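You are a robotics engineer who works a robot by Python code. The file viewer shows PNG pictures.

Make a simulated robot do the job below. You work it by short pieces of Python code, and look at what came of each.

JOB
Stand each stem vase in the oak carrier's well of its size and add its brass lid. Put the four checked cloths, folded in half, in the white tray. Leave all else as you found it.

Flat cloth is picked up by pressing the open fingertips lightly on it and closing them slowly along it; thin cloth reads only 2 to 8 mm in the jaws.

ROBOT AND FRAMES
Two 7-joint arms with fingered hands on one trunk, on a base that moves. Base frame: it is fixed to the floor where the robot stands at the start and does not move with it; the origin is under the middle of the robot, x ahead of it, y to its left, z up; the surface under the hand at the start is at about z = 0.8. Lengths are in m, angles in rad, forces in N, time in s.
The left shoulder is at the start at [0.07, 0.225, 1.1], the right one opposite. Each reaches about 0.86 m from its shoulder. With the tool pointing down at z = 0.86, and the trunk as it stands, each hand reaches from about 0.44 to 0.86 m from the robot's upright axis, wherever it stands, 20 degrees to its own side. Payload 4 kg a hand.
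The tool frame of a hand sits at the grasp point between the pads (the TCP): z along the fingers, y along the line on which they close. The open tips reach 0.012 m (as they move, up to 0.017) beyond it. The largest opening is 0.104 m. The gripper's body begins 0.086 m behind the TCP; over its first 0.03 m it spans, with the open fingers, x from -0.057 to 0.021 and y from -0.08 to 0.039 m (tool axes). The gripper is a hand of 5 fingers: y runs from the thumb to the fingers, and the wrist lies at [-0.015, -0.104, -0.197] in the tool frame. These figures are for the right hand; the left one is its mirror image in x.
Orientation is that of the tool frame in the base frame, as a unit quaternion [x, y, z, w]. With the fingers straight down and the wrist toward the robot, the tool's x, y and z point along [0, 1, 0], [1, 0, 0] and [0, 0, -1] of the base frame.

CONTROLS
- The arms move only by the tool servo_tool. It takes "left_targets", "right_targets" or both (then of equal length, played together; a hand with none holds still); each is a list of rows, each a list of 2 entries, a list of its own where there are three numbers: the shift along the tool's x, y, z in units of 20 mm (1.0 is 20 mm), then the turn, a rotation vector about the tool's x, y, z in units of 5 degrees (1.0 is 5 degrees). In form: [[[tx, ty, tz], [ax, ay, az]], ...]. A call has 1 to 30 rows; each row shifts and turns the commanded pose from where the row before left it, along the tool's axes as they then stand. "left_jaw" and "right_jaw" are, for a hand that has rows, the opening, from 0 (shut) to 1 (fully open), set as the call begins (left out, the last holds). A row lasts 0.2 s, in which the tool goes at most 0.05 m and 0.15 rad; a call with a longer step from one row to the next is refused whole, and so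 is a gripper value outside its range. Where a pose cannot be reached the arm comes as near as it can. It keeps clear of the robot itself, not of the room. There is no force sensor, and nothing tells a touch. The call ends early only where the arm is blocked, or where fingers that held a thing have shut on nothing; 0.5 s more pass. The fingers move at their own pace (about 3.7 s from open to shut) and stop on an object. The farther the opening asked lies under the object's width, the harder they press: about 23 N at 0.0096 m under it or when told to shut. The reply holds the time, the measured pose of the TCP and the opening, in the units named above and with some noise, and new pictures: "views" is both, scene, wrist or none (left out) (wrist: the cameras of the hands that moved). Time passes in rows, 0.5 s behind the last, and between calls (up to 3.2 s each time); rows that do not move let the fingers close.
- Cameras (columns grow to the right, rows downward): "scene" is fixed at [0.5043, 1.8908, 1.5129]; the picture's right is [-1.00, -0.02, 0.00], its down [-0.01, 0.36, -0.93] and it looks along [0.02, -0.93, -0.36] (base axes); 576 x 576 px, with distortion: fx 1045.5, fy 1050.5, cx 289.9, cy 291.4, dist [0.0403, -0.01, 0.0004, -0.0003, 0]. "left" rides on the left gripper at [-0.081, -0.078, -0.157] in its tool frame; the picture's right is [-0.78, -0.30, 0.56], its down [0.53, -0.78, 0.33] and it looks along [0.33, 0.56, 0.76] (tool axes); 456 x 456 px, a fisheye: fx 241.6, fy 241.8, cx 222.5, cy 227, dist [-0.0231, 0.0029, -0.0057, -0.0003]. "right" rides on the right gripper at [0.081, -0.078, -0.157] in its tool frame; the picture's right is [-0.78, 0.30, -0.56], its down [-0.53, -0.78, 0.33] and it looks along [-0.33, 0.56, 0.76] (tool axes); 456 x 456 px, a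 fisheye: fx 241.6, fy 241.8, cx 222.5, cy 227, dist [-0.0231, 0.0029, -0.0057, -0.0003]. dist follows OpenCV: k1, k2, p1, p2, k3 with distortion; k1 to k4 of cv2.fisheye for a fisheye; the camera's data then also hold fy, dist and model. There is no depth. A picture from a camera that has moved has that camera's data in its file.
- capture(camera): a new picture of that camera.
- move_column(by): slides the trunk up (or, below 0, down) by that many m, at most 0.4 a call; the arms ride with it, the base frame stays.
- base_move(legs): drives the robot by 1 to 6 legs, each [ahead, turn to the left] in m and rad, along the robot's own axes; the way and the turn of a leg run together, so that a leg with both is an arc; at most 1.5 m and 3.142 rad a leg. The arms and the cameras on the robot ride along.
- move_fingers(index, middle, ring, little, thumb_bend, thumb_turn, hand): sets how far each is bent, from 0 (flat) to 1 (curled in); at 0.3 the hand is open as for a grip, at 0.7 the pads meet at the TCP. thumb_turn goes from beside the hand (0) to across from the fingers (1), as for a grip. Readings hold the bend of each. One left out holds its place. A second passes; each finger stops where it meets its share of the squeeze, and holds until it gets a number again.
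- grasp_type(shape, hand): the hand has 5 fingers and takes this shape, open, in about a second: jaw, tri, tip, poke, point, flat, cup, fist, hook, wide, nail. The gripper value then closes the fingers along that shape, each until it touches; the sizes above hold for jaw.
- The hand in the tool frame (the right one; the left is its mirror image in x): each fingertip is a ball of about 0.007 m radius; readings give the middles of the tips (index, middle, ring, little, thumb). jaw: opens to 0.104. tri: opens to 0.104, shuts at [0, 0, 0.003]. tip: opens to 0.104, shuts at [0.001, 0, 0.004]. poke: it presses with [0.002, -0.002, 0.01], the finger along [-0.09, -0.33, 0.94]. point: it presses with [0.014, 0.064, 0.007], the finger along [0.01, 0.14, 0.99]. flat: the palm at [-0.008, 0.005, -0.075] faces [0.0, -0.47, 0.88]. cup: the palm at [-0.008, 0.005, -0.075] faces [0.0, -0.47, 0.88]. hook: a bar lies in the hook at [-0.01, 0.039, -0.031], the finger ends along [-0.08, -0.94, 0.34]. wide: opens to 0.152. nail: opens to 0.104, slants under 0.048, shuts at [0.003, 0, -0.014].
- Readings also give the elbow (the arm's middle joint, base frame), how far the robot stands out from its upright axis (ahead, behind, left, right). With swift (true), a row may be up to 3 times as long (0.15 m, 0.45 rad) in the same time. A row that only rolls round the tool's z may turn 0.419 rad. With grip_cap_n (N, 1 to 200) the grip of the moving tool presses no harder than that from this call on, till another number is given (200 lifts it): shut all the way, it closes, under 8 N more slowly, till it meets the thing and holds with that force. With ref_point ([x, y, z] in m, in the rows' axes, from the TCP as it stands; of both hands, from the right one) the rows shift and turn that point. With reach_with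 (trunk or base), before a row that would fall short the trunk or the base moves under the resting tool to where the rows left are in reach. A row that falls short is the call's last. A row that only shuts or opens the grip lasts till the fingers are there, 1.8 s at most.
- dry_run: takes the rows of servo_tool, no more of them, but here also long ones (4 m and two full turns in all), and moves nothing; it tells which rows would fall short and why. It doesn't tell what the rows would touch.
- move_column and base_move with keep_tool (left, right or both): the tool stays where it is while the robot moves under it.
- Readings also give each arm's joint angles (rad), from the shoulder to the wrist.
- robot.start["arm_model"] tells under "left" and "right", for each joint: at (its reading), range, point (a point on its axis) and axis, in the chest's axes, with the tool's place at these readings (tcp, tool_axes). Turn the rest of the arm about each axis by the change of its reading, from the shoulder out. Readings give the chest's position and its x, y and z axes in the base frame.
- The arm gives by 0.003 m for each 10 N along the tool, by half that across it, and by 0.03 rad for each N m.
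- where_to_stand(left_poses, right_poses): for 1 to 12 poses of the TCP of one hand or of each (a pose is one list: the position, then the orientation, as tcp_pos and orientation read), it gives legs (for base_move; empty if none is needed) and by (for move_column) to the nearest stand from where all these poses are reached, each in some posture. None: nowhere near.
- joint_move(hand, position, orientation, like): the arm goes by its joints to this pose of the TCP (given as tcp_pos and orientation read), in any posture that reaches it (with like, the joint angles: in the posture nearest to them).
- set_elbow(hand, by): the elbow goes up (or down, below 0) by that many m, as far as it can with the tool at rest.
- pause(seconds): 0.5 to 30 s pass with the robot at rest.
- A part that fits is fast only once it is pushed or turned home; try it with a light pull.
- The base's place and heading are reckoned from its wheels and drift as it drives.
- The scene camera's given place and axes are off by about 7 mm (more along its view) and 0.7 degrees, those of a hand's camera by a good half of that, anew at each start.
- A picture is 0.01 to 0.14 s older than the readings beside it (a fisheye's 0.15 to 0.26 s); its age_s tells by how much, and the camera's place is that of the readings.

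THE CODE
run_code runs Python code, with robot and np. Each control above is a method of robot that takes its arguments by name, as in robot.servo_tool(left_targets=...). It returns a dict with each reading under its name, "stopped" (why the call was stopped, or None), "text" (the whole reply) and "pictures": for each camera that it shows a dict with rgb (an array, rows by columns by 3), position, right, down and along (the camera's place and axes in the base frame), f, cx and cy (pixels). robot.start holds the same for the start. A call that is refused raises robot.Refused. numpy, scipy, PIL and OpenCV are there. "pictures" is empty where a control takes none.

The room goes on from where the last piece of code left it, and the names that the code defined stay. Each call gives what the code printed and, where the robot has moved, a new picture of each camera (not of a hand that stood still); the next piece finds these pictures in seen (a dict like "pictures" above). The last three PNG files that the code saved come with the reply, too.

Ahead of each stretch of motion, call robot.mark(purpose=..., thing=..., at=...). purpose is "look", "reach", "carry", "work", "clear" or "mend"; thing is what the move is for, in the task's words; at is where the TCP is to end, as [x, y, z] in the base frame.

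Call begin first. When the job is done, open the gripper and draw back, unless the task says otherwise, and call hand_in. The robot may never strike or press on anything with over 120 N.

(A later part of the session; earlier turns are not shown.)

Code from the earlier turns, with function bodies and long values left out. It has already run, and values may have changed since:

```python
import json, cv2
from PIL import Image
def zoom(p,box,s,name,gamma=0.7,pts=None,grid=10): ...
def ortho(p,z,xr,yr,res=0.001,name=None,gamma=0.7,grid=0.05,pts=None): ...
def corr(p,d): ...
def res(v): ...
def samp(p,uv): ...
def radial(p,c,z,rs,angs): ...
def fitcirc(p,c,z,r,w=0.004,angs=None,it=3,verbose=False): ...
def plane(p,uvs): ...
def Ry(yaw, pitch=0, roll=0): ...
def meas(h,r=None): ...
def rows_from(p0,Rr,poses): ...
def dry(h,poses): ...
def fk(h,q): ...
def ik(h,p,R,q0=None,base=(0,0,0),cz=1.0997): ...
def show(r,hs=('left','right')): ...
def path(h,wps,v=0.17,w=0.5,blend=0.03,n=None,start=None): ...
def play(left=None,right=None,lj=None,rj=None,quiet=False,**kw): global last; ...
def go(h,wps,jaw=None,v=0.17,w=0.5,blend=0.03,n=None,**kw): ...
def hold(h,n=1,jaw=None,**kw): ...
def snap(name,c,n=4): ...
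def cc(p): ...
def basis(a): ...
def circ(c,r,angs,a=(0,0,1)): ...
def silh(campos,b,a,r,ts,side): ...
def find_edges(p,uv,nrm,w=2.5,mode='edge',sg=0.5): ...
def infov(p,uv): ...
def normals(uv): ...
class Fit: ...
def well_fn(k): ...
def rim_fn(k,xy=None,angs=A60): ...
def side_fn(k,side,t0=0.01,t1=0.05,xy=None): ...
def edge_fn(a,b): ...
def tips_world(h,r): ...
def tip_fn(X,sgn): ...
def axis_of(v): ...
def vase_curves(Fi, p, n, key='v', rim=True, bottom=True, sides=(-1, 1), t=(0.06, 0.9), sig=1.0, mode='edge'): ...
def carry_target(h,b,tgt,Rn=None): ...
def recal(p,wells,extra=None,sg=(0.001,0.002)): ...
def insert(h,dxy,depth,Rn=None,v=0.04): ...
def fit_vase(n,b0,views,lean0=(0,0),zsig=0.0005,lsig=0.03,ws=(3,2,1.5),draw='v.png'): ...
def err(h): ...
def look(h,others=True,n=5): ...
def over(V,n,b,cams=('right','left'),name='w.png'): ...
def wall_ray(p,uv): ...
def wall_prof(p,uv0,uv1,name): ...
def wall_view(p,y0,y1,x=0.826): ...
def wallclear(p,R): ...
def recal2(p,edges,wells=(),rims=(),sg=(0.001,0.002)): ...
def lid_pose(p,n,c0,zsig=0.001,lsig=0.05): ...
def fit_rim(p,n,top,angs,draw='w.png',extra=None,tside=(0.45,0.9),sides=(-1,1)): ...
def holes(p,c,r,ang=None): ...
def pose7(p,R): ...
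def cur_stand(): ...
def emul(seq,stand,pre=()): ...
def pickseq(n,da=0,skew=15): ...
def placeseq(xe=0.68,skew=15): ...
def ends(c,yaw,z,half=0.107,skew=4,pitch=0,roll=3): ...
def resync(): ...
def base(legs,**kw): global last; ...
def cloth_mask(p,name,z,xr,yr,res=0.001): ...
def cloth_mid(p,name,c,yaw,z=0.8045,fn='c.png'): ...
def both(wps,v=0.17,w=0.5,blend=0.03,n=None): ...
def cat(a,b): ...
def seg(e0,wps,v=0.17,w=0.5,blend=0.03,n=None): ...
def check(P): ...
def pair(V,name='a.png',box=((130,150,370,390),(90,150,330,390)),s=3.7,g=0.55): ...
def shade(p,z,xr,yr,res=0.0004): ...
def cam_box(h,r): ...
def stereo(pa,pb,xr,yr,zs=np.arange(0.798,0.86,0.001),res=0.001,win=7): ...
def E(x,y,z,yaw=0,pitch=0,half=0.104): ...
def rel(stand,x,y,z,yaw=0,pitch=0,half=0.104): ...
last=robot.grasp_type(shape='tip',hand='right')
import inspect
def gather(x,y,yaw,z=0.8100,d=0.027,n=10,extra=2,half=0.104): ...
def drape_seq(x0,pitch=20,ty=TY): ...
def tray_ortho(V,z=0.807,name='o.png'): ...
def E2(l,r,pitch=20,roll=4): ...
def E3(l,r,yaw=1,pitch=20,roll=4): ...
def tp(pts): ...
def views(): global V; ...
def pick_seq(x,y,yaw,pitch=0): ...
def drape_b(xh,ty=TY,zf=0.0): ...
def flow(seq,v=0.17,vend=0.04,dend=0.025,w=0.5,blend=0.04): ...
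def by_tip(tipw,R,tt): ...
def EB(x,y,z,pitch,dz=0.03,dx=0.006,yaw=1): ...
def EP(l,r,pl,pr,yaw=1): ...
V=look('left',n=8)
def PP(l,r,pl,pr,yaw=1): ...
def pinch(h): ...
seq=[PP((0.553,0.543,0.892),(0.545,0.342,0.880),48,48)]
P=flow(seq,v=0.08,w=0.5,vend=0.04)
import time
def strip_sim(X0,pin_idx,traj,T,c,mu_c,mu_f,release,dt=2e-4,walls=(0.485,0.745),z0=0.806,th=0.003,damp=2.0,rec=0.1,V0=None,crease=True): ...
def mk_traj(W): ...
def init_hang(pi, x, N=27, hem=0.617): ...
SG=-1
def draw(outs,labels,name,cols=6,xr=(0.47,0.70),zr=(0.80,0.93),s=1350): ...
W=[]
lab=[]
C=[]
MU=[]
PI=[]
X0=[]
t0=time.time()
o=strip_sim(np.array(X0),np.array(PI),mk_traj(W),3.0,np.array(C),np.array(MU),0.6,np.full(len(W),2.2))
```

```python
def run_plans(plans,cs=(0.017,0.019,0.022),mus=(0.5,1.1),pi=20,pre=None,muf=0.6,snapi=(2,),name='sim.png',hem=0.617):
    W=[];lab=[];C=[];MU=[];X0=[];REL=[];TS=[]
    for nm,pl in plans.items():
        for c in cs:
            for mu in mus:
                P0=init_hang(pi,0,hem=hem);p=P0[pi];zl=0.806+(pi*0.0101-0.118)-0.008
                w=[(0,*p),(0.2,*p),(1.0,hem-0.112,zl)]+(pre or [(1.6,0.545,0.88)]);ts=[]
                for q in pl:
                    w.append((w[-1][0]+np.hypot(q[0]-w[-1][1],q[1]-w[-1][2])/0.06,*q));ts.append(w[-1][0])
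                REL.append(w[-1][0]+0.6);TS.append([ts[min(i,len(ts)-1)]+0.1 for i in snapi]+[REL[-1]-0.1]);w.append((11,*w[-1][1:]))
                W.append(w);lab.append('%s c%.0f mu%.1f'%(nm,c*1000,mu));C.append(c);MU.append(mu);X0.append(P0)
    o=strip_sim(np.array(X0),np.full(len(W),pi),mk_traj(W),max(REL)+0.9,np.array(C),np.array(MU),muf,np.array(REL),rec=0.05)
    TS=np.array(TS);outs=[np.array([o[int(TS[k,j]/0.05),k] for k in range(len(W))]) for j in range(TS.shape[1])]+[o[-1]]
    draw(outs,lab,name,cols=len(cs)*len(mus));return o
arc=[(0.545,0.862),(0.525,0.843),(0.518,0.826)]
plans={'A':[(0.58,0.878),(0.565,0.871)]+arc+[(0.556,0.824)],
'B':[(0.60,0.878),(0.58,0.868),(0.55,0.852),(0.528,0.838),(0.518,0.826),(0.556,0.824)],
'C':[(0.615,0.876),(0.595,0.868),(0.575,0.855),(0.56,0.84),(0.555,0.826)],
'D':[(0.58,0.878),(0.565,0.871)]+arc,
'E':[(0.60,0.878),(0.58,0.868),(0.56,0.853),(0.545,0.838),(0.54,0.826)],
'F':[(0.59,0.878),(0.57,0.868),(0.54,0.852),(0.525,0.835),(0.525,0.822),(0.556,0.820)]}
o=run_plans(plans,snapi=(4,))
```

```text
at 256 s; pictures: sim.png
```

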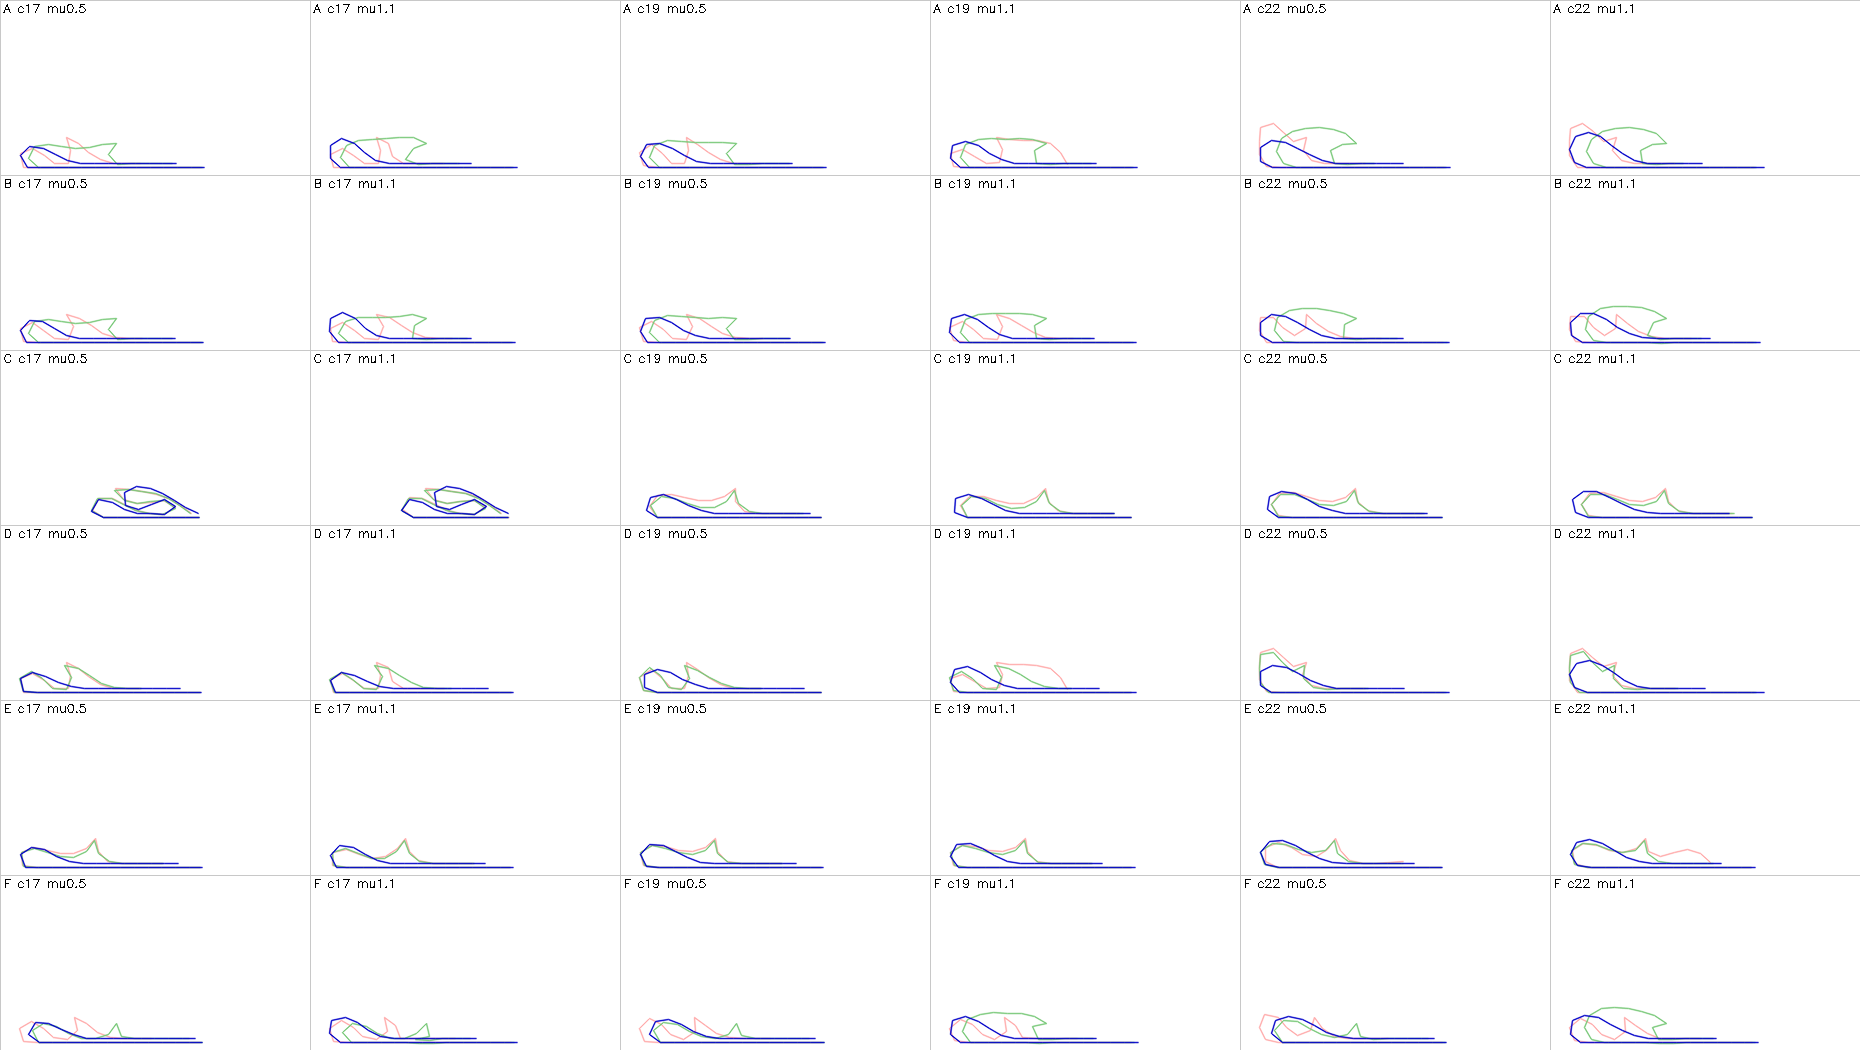

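```python
Rp=np.array([(0.603,0.879),(0.583,0.868),(0.563,0.853),(0.549,0.838),(0.545,0.826)])
L1=np.array([(0.605,0.885),(0.60,0.868),(0.592,0.85),(0.58,0.836),(0.574,0.826)])
L2=np.array([(0.595,0.885),(0.59,0.875),(0.585,0.868),(0.58,0.864),(0.577,0.862)])
o=run_plans({'R':Rp},pi=20,snapi=(0,),name='s1.png')
o=run_plans({'M1':(Rp+L1)/2,'M2':(Rp+L2)/2},pi=21,snapi=(0,),name='s2.png',pre=[(1.6,0.55,0.886)])
o=run_plans({'L1':L1,'L2':L2},pi=23,snapi=(0,),name='s3.png',pre=[(1.6,0.553,0.892)])
Image.fromarray(np.vstack([np.array(Image.open(n)) for n in('s1.png','s2.png','s3.png')])).save('sim.png')
```

```text
at 256 s; pictures: s2.png, s3.png, sim.png
```

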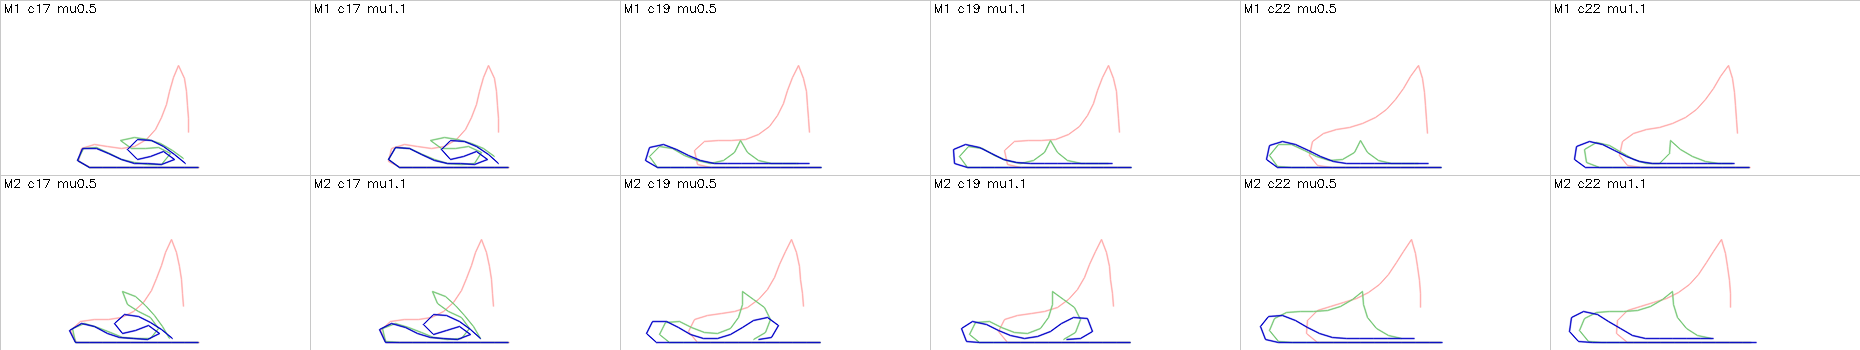

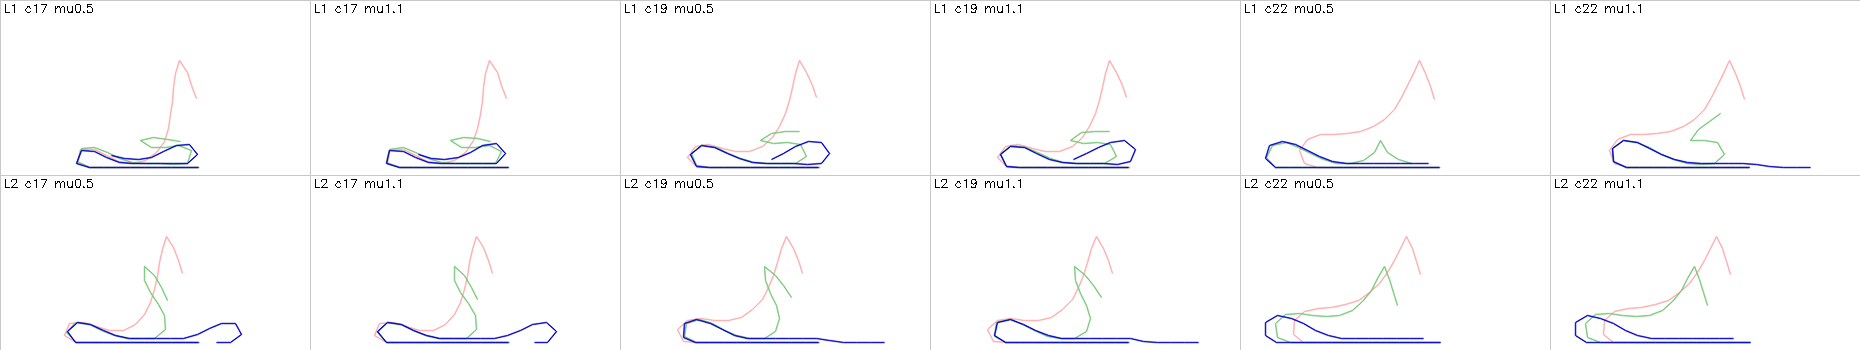

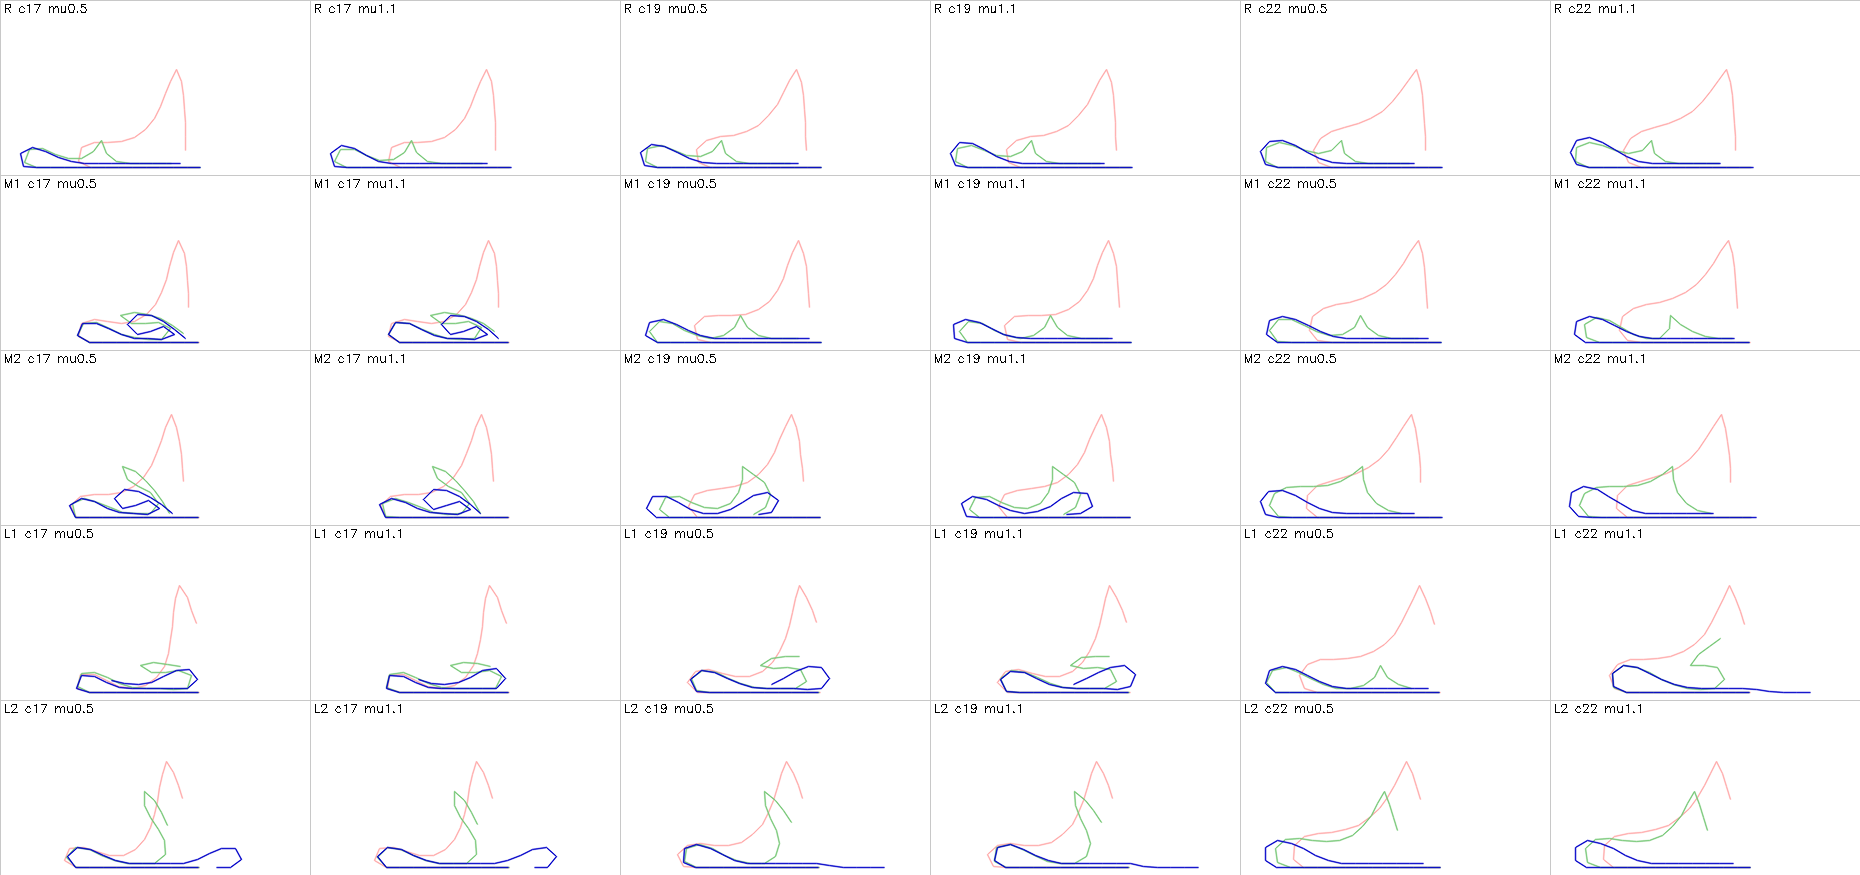

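```python
robot.mark(purpose='work',thing='blue checked cloth',at=[0.546,0.342,0.826])
Ls=[(0.558,0.542,0.886),(0.560,0.542,0.884),(0.562,0.541,0.882),(0.564,0.5405,0.880),(0.565,0.540,0.879)]
Rs=[(0.603,0.342,0.881),(0.583,0.342,0.868),(0.563,0.342,0.853),(0.550,0.342,0.838),(0.546,0.342,0.826)]
seq=[PP(l,r,pl,pr) for l,r,pl,pr in zip(Ls,Rs,(34,29,24,20,18),(32,25,18,13,10))]
P=flow(seq[:1],v=0.08,vend=0.02)
P=cat(P,seg(seq[0],seq[1:],v=0.05,w=0.4,blend=0.006));print(len(P['left']))
if check(P):
    play(**P)
    views()
    zoom(V['scene'],(215,290,335,420),8,'sc.png',0.4,grid=10)
```

```text
17
t 260.2 stopped None chest [0.0546, 0.0228, 1.1032]
left tcp [0.5513 0.5451 0.8745] err mm [ 0.6  1.7 -1.6] rot err deg [-0.16 -0.14 -0.14] gap 0.0127 bend [0.59, 1.0, 1.0, 1.0, 0.7, 1.0]
   tips [[-0.0036, 0.0213, 0.0039], [0.0083, -0.0029, -0.0591], [0.0247, -0.0049, -0.0664], [0.0379, -0.005, -0.0709], [-0.0035, 0.0076, 0.0]] elbow [0.096, 0.579, 1.126]
right tcp [0.5473 0.3423 0.8269] err mm [ 1.7  0.5 -1.1] rot err deg [-0.19  0.05  0.1 ] gap 0.0046 bend [0.71, 1.0, 1.0, 1.0, 0.69, 1.0]
   tips [[0.0018, 0.0056, 0.0032], [-0.0076, -0.0032, -0.0583], [-0.0254, -0.0043, -0.0651], [-0.0371, -0.0061, -0.0703], [-0.0016, -0.0055, 0.0009]] elbow [0.483, 0.009, 1.01]
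at 260 s; pictures: scene, right, left, now.png, o.png, sc.png
```

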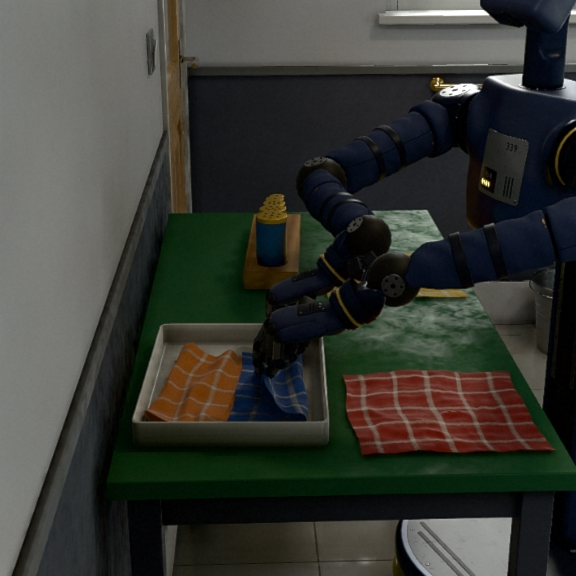

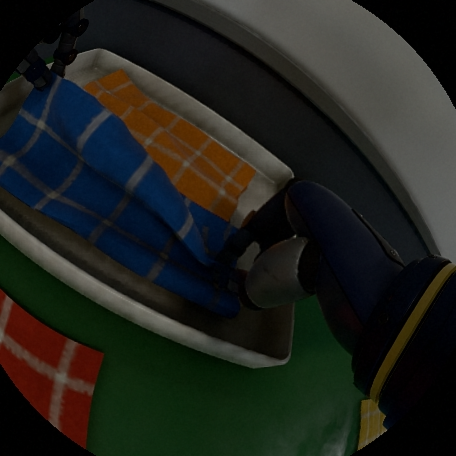

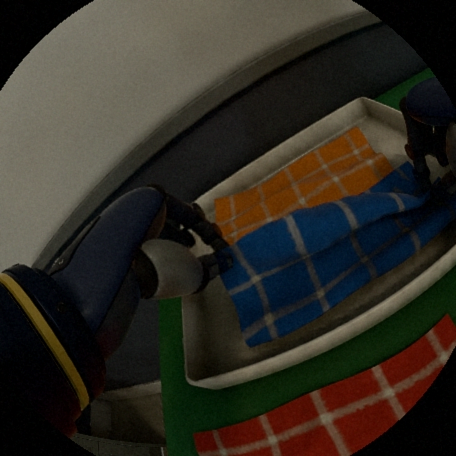

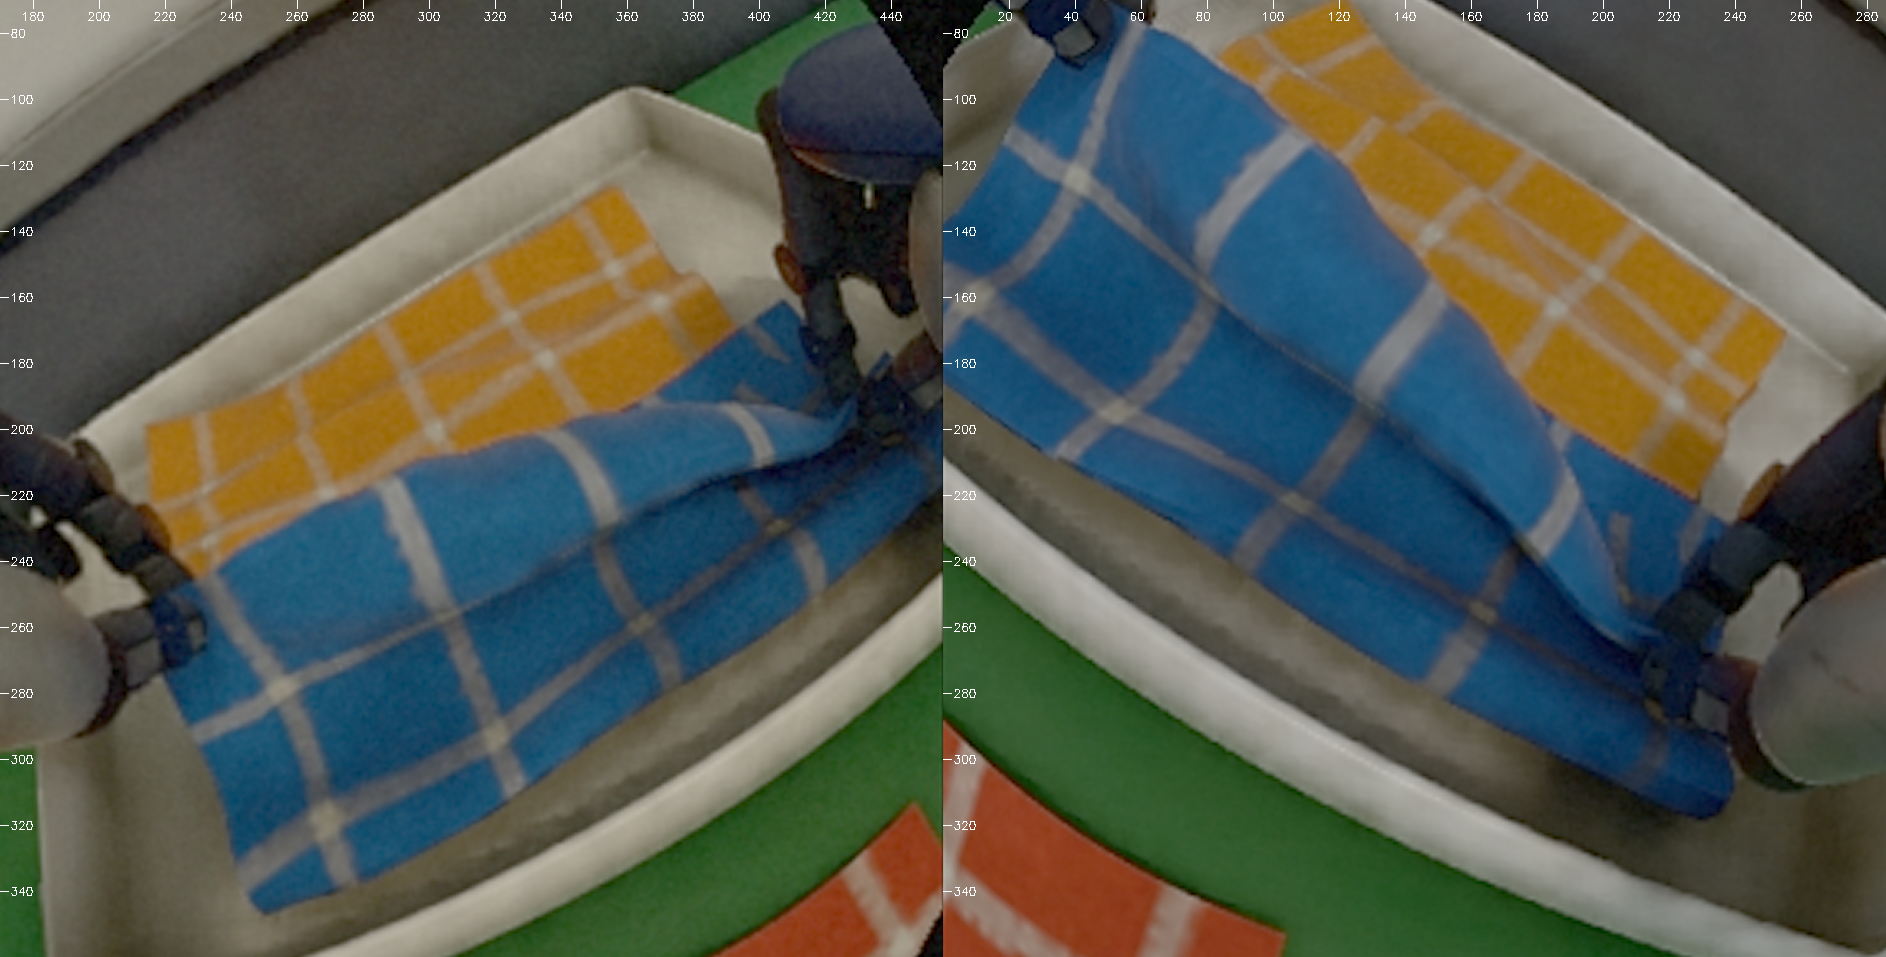

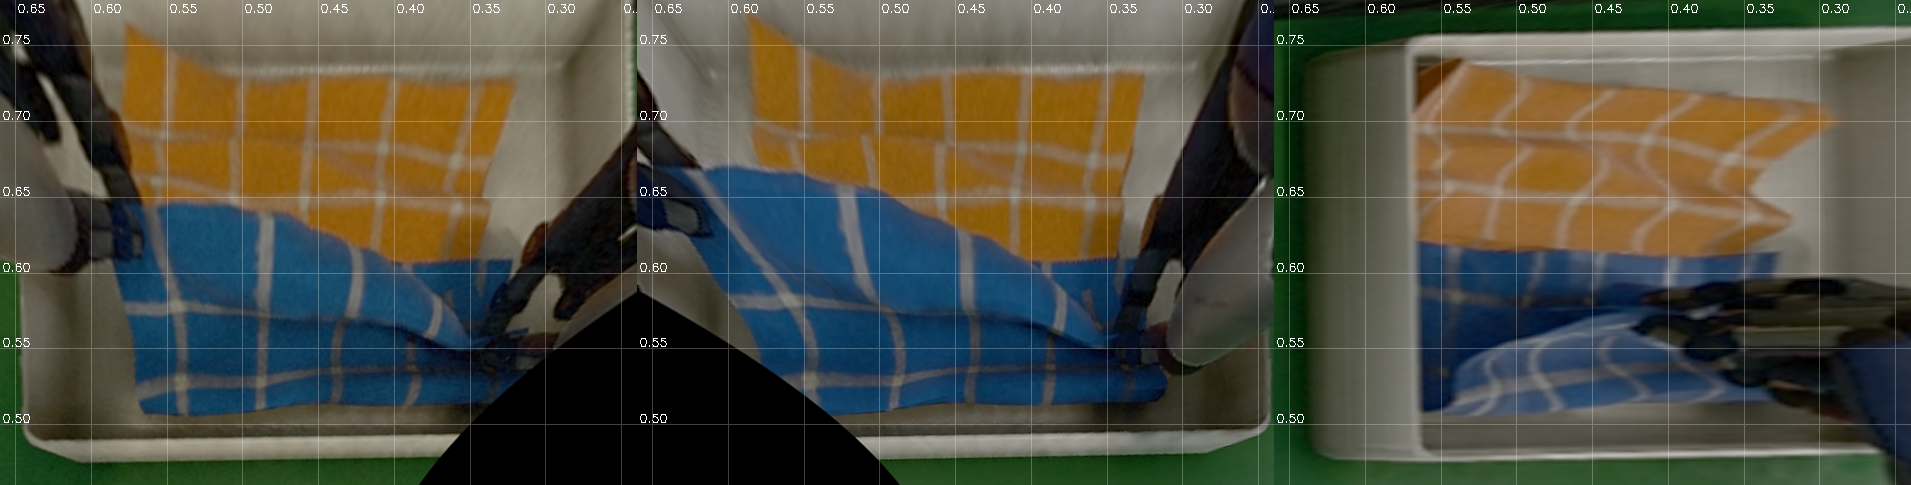

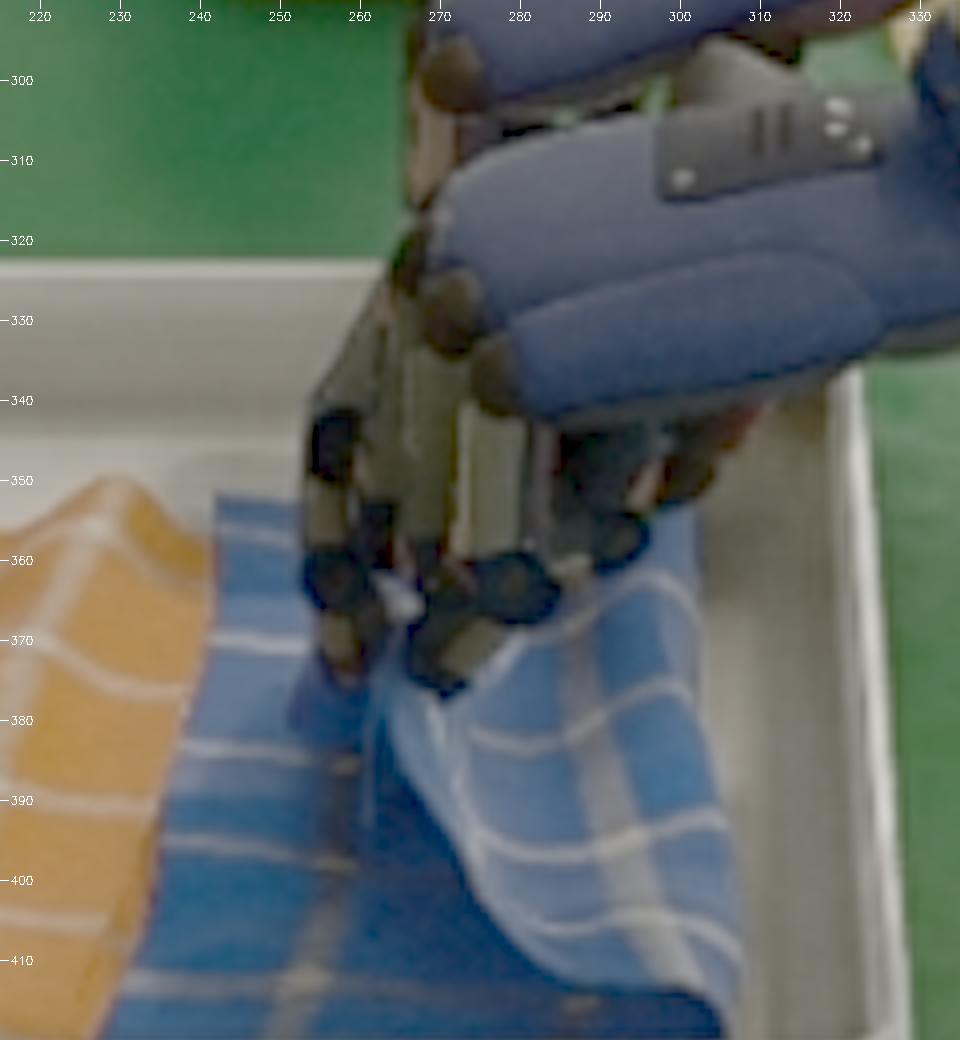

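```python
src=inspect.getsource(strip_sim)
src=src.replace("crease=True):","crease=True,fr=0.0):").replace("ks=400/l;","ks=400/l;thp=None;fr=(np.asarray(fr)*np.ones(S))[:,None];")
src=src.replace("        if crease:","        if thp is None: thp=th_.copy()\n        thp=np.clip(thp,th_-0.05,th_+0.05);M=M+B/l*fr*(th_-thp)/0.05\n        if crease:")
exec(src)
def run2(plans,pars,pi=20,pre=None,muf=0.6,snapi=(2,),name='sim.png',hem=0.617):
    W=[];lab=[];C=[];MU=[];X0=[];REL=[];TS=[];FR=[]
    for nm,pl in plans.items():
        for c,mu,fr in pars:
            P0=init_hang(pi,0,hem=hem);p=P0[pi];zl=0.806+(pi*0.0101-0.118)-0.008
            w=[(0,*p),(0.2,*p),(1.0,hem-0.112,zl)]+(pre or [(1.6,0.545,0.88)]);ts=[]
            for q in pl:
                w.append((w[-1][0]+np.hypot(q[0]-w[-1][1],q[1]-w[-1][2])/0.06,*q));ts.append(w[-1][0])
            REL.append(w[-1][0]+0.6);TS.append([ts[min(i,len(ts)-1)]+0.1 for i in snapi]+[REL[-1]-0.1]);w.append((11,*w[-1][1:]))
            W.append(w);lab.append('%s c%.0f mu%.1f fr%.2f'%(nm,c*1000,mu,fr));C.append(c);MU.append(mu);X0.append(P0);FR.append(fr)
    o=strip_sim(np.array(X0),np.full(len(W),pi),mk_traj(W),max(REL)+0.9,np.array(C),np.array(MU),muf,np.array(REL),rec=0.05,fr=np.array(FR))
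    TS=np.array(TS);outs=[np.array([o[int(TS[k,j]/0.05),k] for k in range(len(W))]) for j in range(TS.shape[1])]+[o[-1]]
    draw(outs,lab,name,cols=len(pars));return o
pars=[(0.015,1.0,0),(0.016,1.0,0.05),(0.017,1.0,0.1),(0.018,1.0,0.2),(0.019,0.6,0.2),(0.019,1.0,0.35)]
R0=[tuple(r) for r in Rp]
plans={'now':R0,'back':R0+[(0.52,0.826)],'back+fwd':R0+[(0.52,0.826),(0.548,0.822)],'fwd':R0+[(0.565,0.824)],'up':R0+[(0.525,0.86),(0.515,0.85),(0.525,0.826),(0.545,0.822)]}
o=run2(plans,pars,snapi=(4,))
```

```text
at 260 s; pictures: sim.png
```

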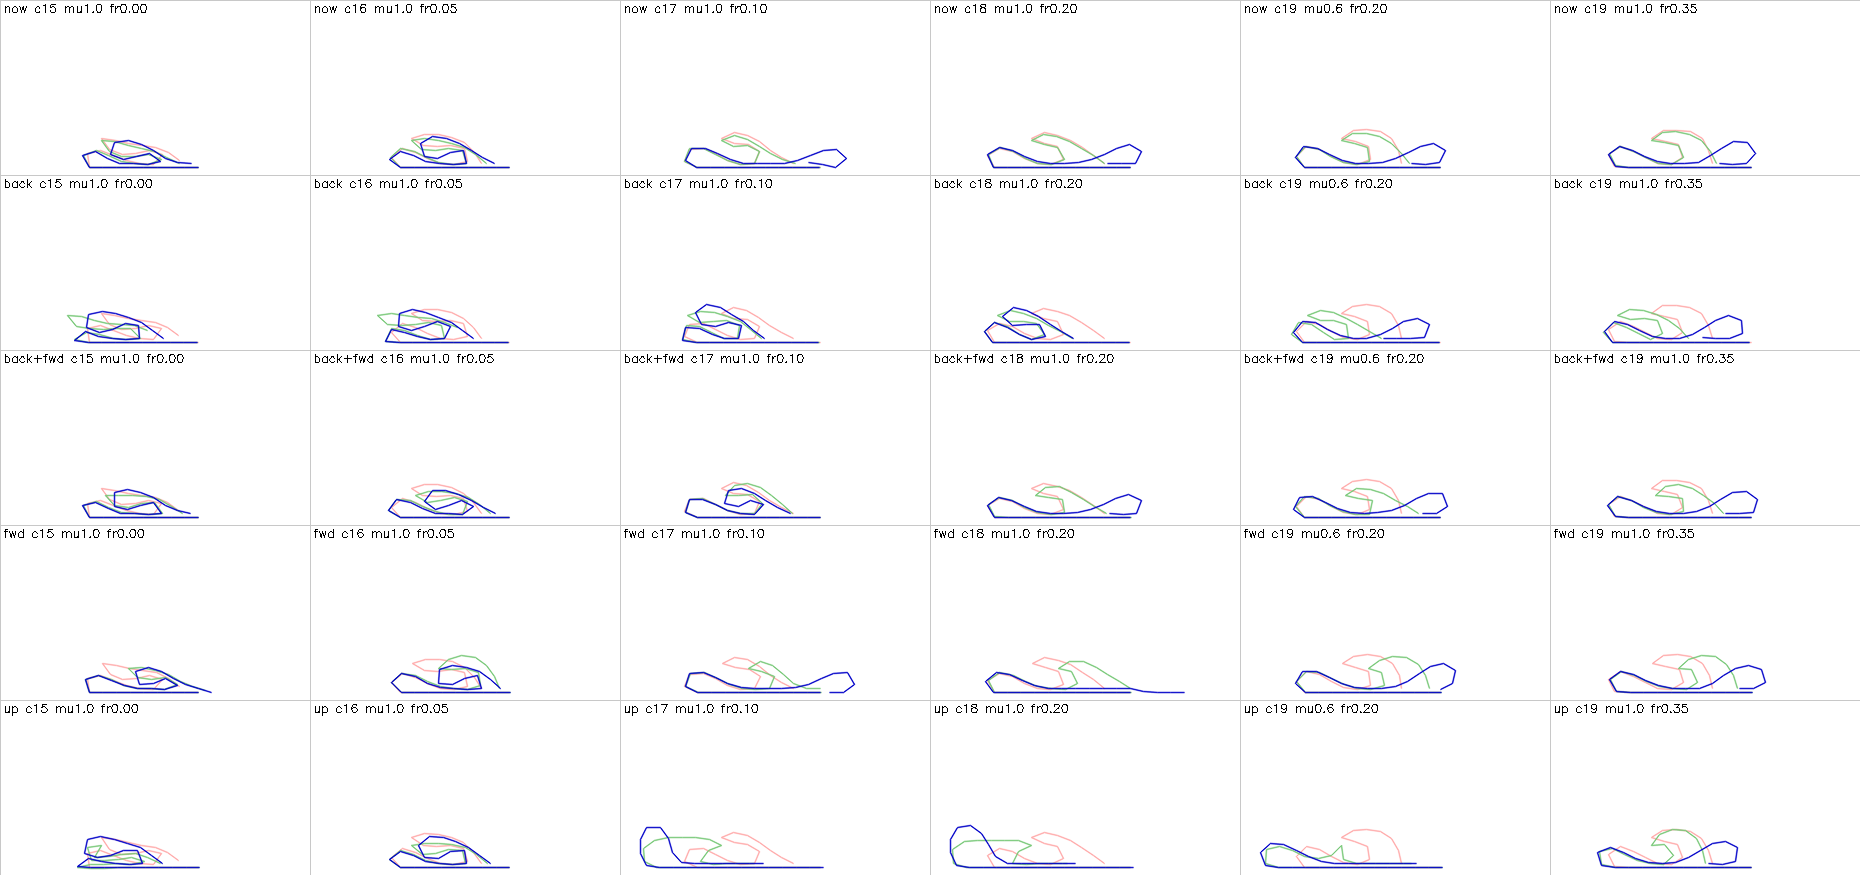

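```python
Rr=Ry(1,1.5,4)
ps=path('right',[((0.548,0.341,0.8168),Rr)],n=4)
play(right=ps)
V=look('left');pair(V,'now.png',((330,120,456,250),(150,200,276,330)),7,0.4)
```

```text
t 261.5 stopped None chest [0.0539, 0.0224, 1.1032]
right tcp [0.5493 0.3414 0.8181] err mm [1.3 0.4 1.3] rot err deg [-0.04 -0.08  0.16] gap 0.0046 bend [0.71, 1.0, 1.0, 1.0, 0.69, 1.0]
   tips [[0.0018, 0.0056, 0.0032], [-0.0076, -0.0032, -0.0583], [-0.0254, -0.0043, -0.0651], [-0.0371, -0.0061, -0.0703], [-0.0016, -0.0055, 0.0009]] elbow [0.488, 0.004, 1.016]
at 262 s; pictures: scene, right, now.png
```

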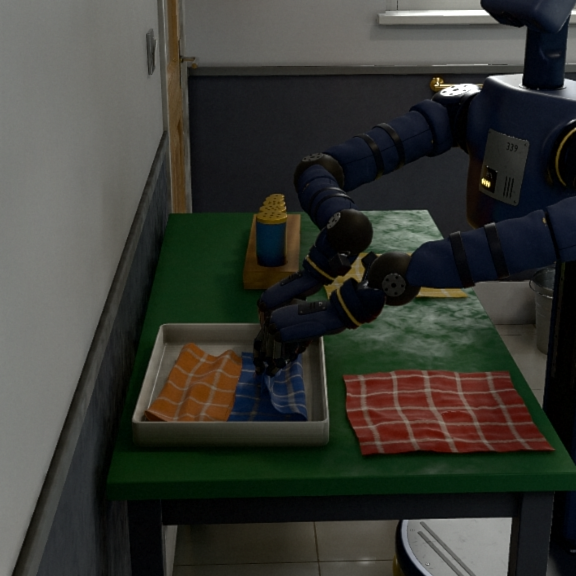

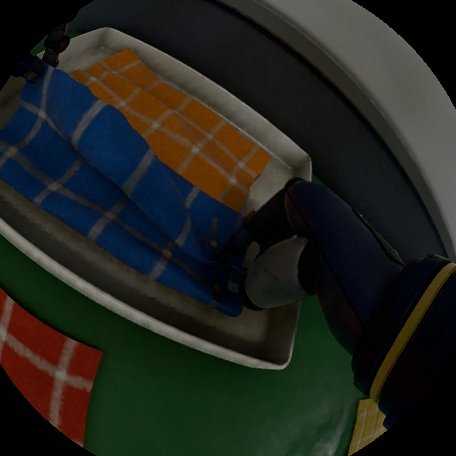

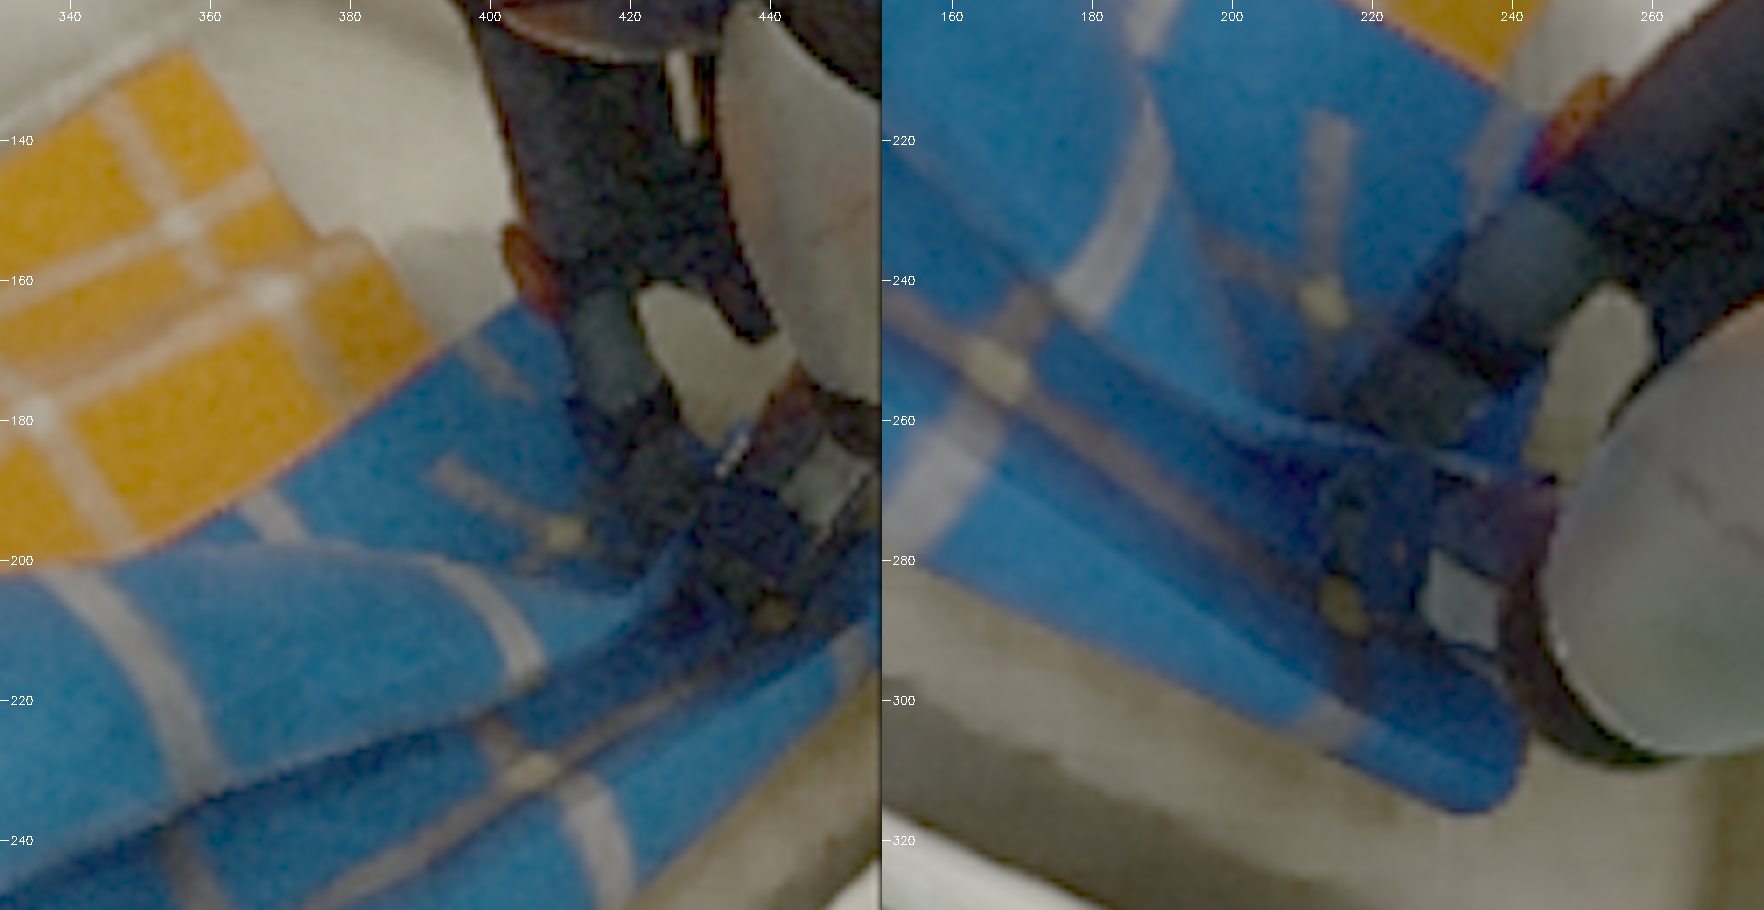

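```python
robot.mark(purpose='work',thing='blue checked cloth',at=[0.548,0.341,0.816])
ps=path('right',[((0.548,0.340,0.8158),Rr)],n=9)
play(right=ps,rj=0.5)
views()
pair(V,'now2.png',((330,120,456,250),(150,200,276,330)),7,0.4)
```

```text
t 264.5 stopped None chest [0.0541, 0.0224, 1.1032]
right tcp [0.5493 0.3404 0.8169] err mm [1.3 0.4 1.1] rot err deg [-0.04  0.08  0.17] gap 0.0206 bend [0.62, 0.95, 0.97, 0.98, 0.63, 1.0]
   tips [[0.0002, 0.0166, 0.0042], [-0.0092, -0.004, -0.0492], [-0.0249, -0.0071, -0.0578], [-0.036, -0.008, -0.0635], [-0.0004, -0.0133, 0.0025]] elbow [0.488, 0.003, 1.015]
at 265 s; pictures: scene, right, sc.png, o.png, now2.png
```

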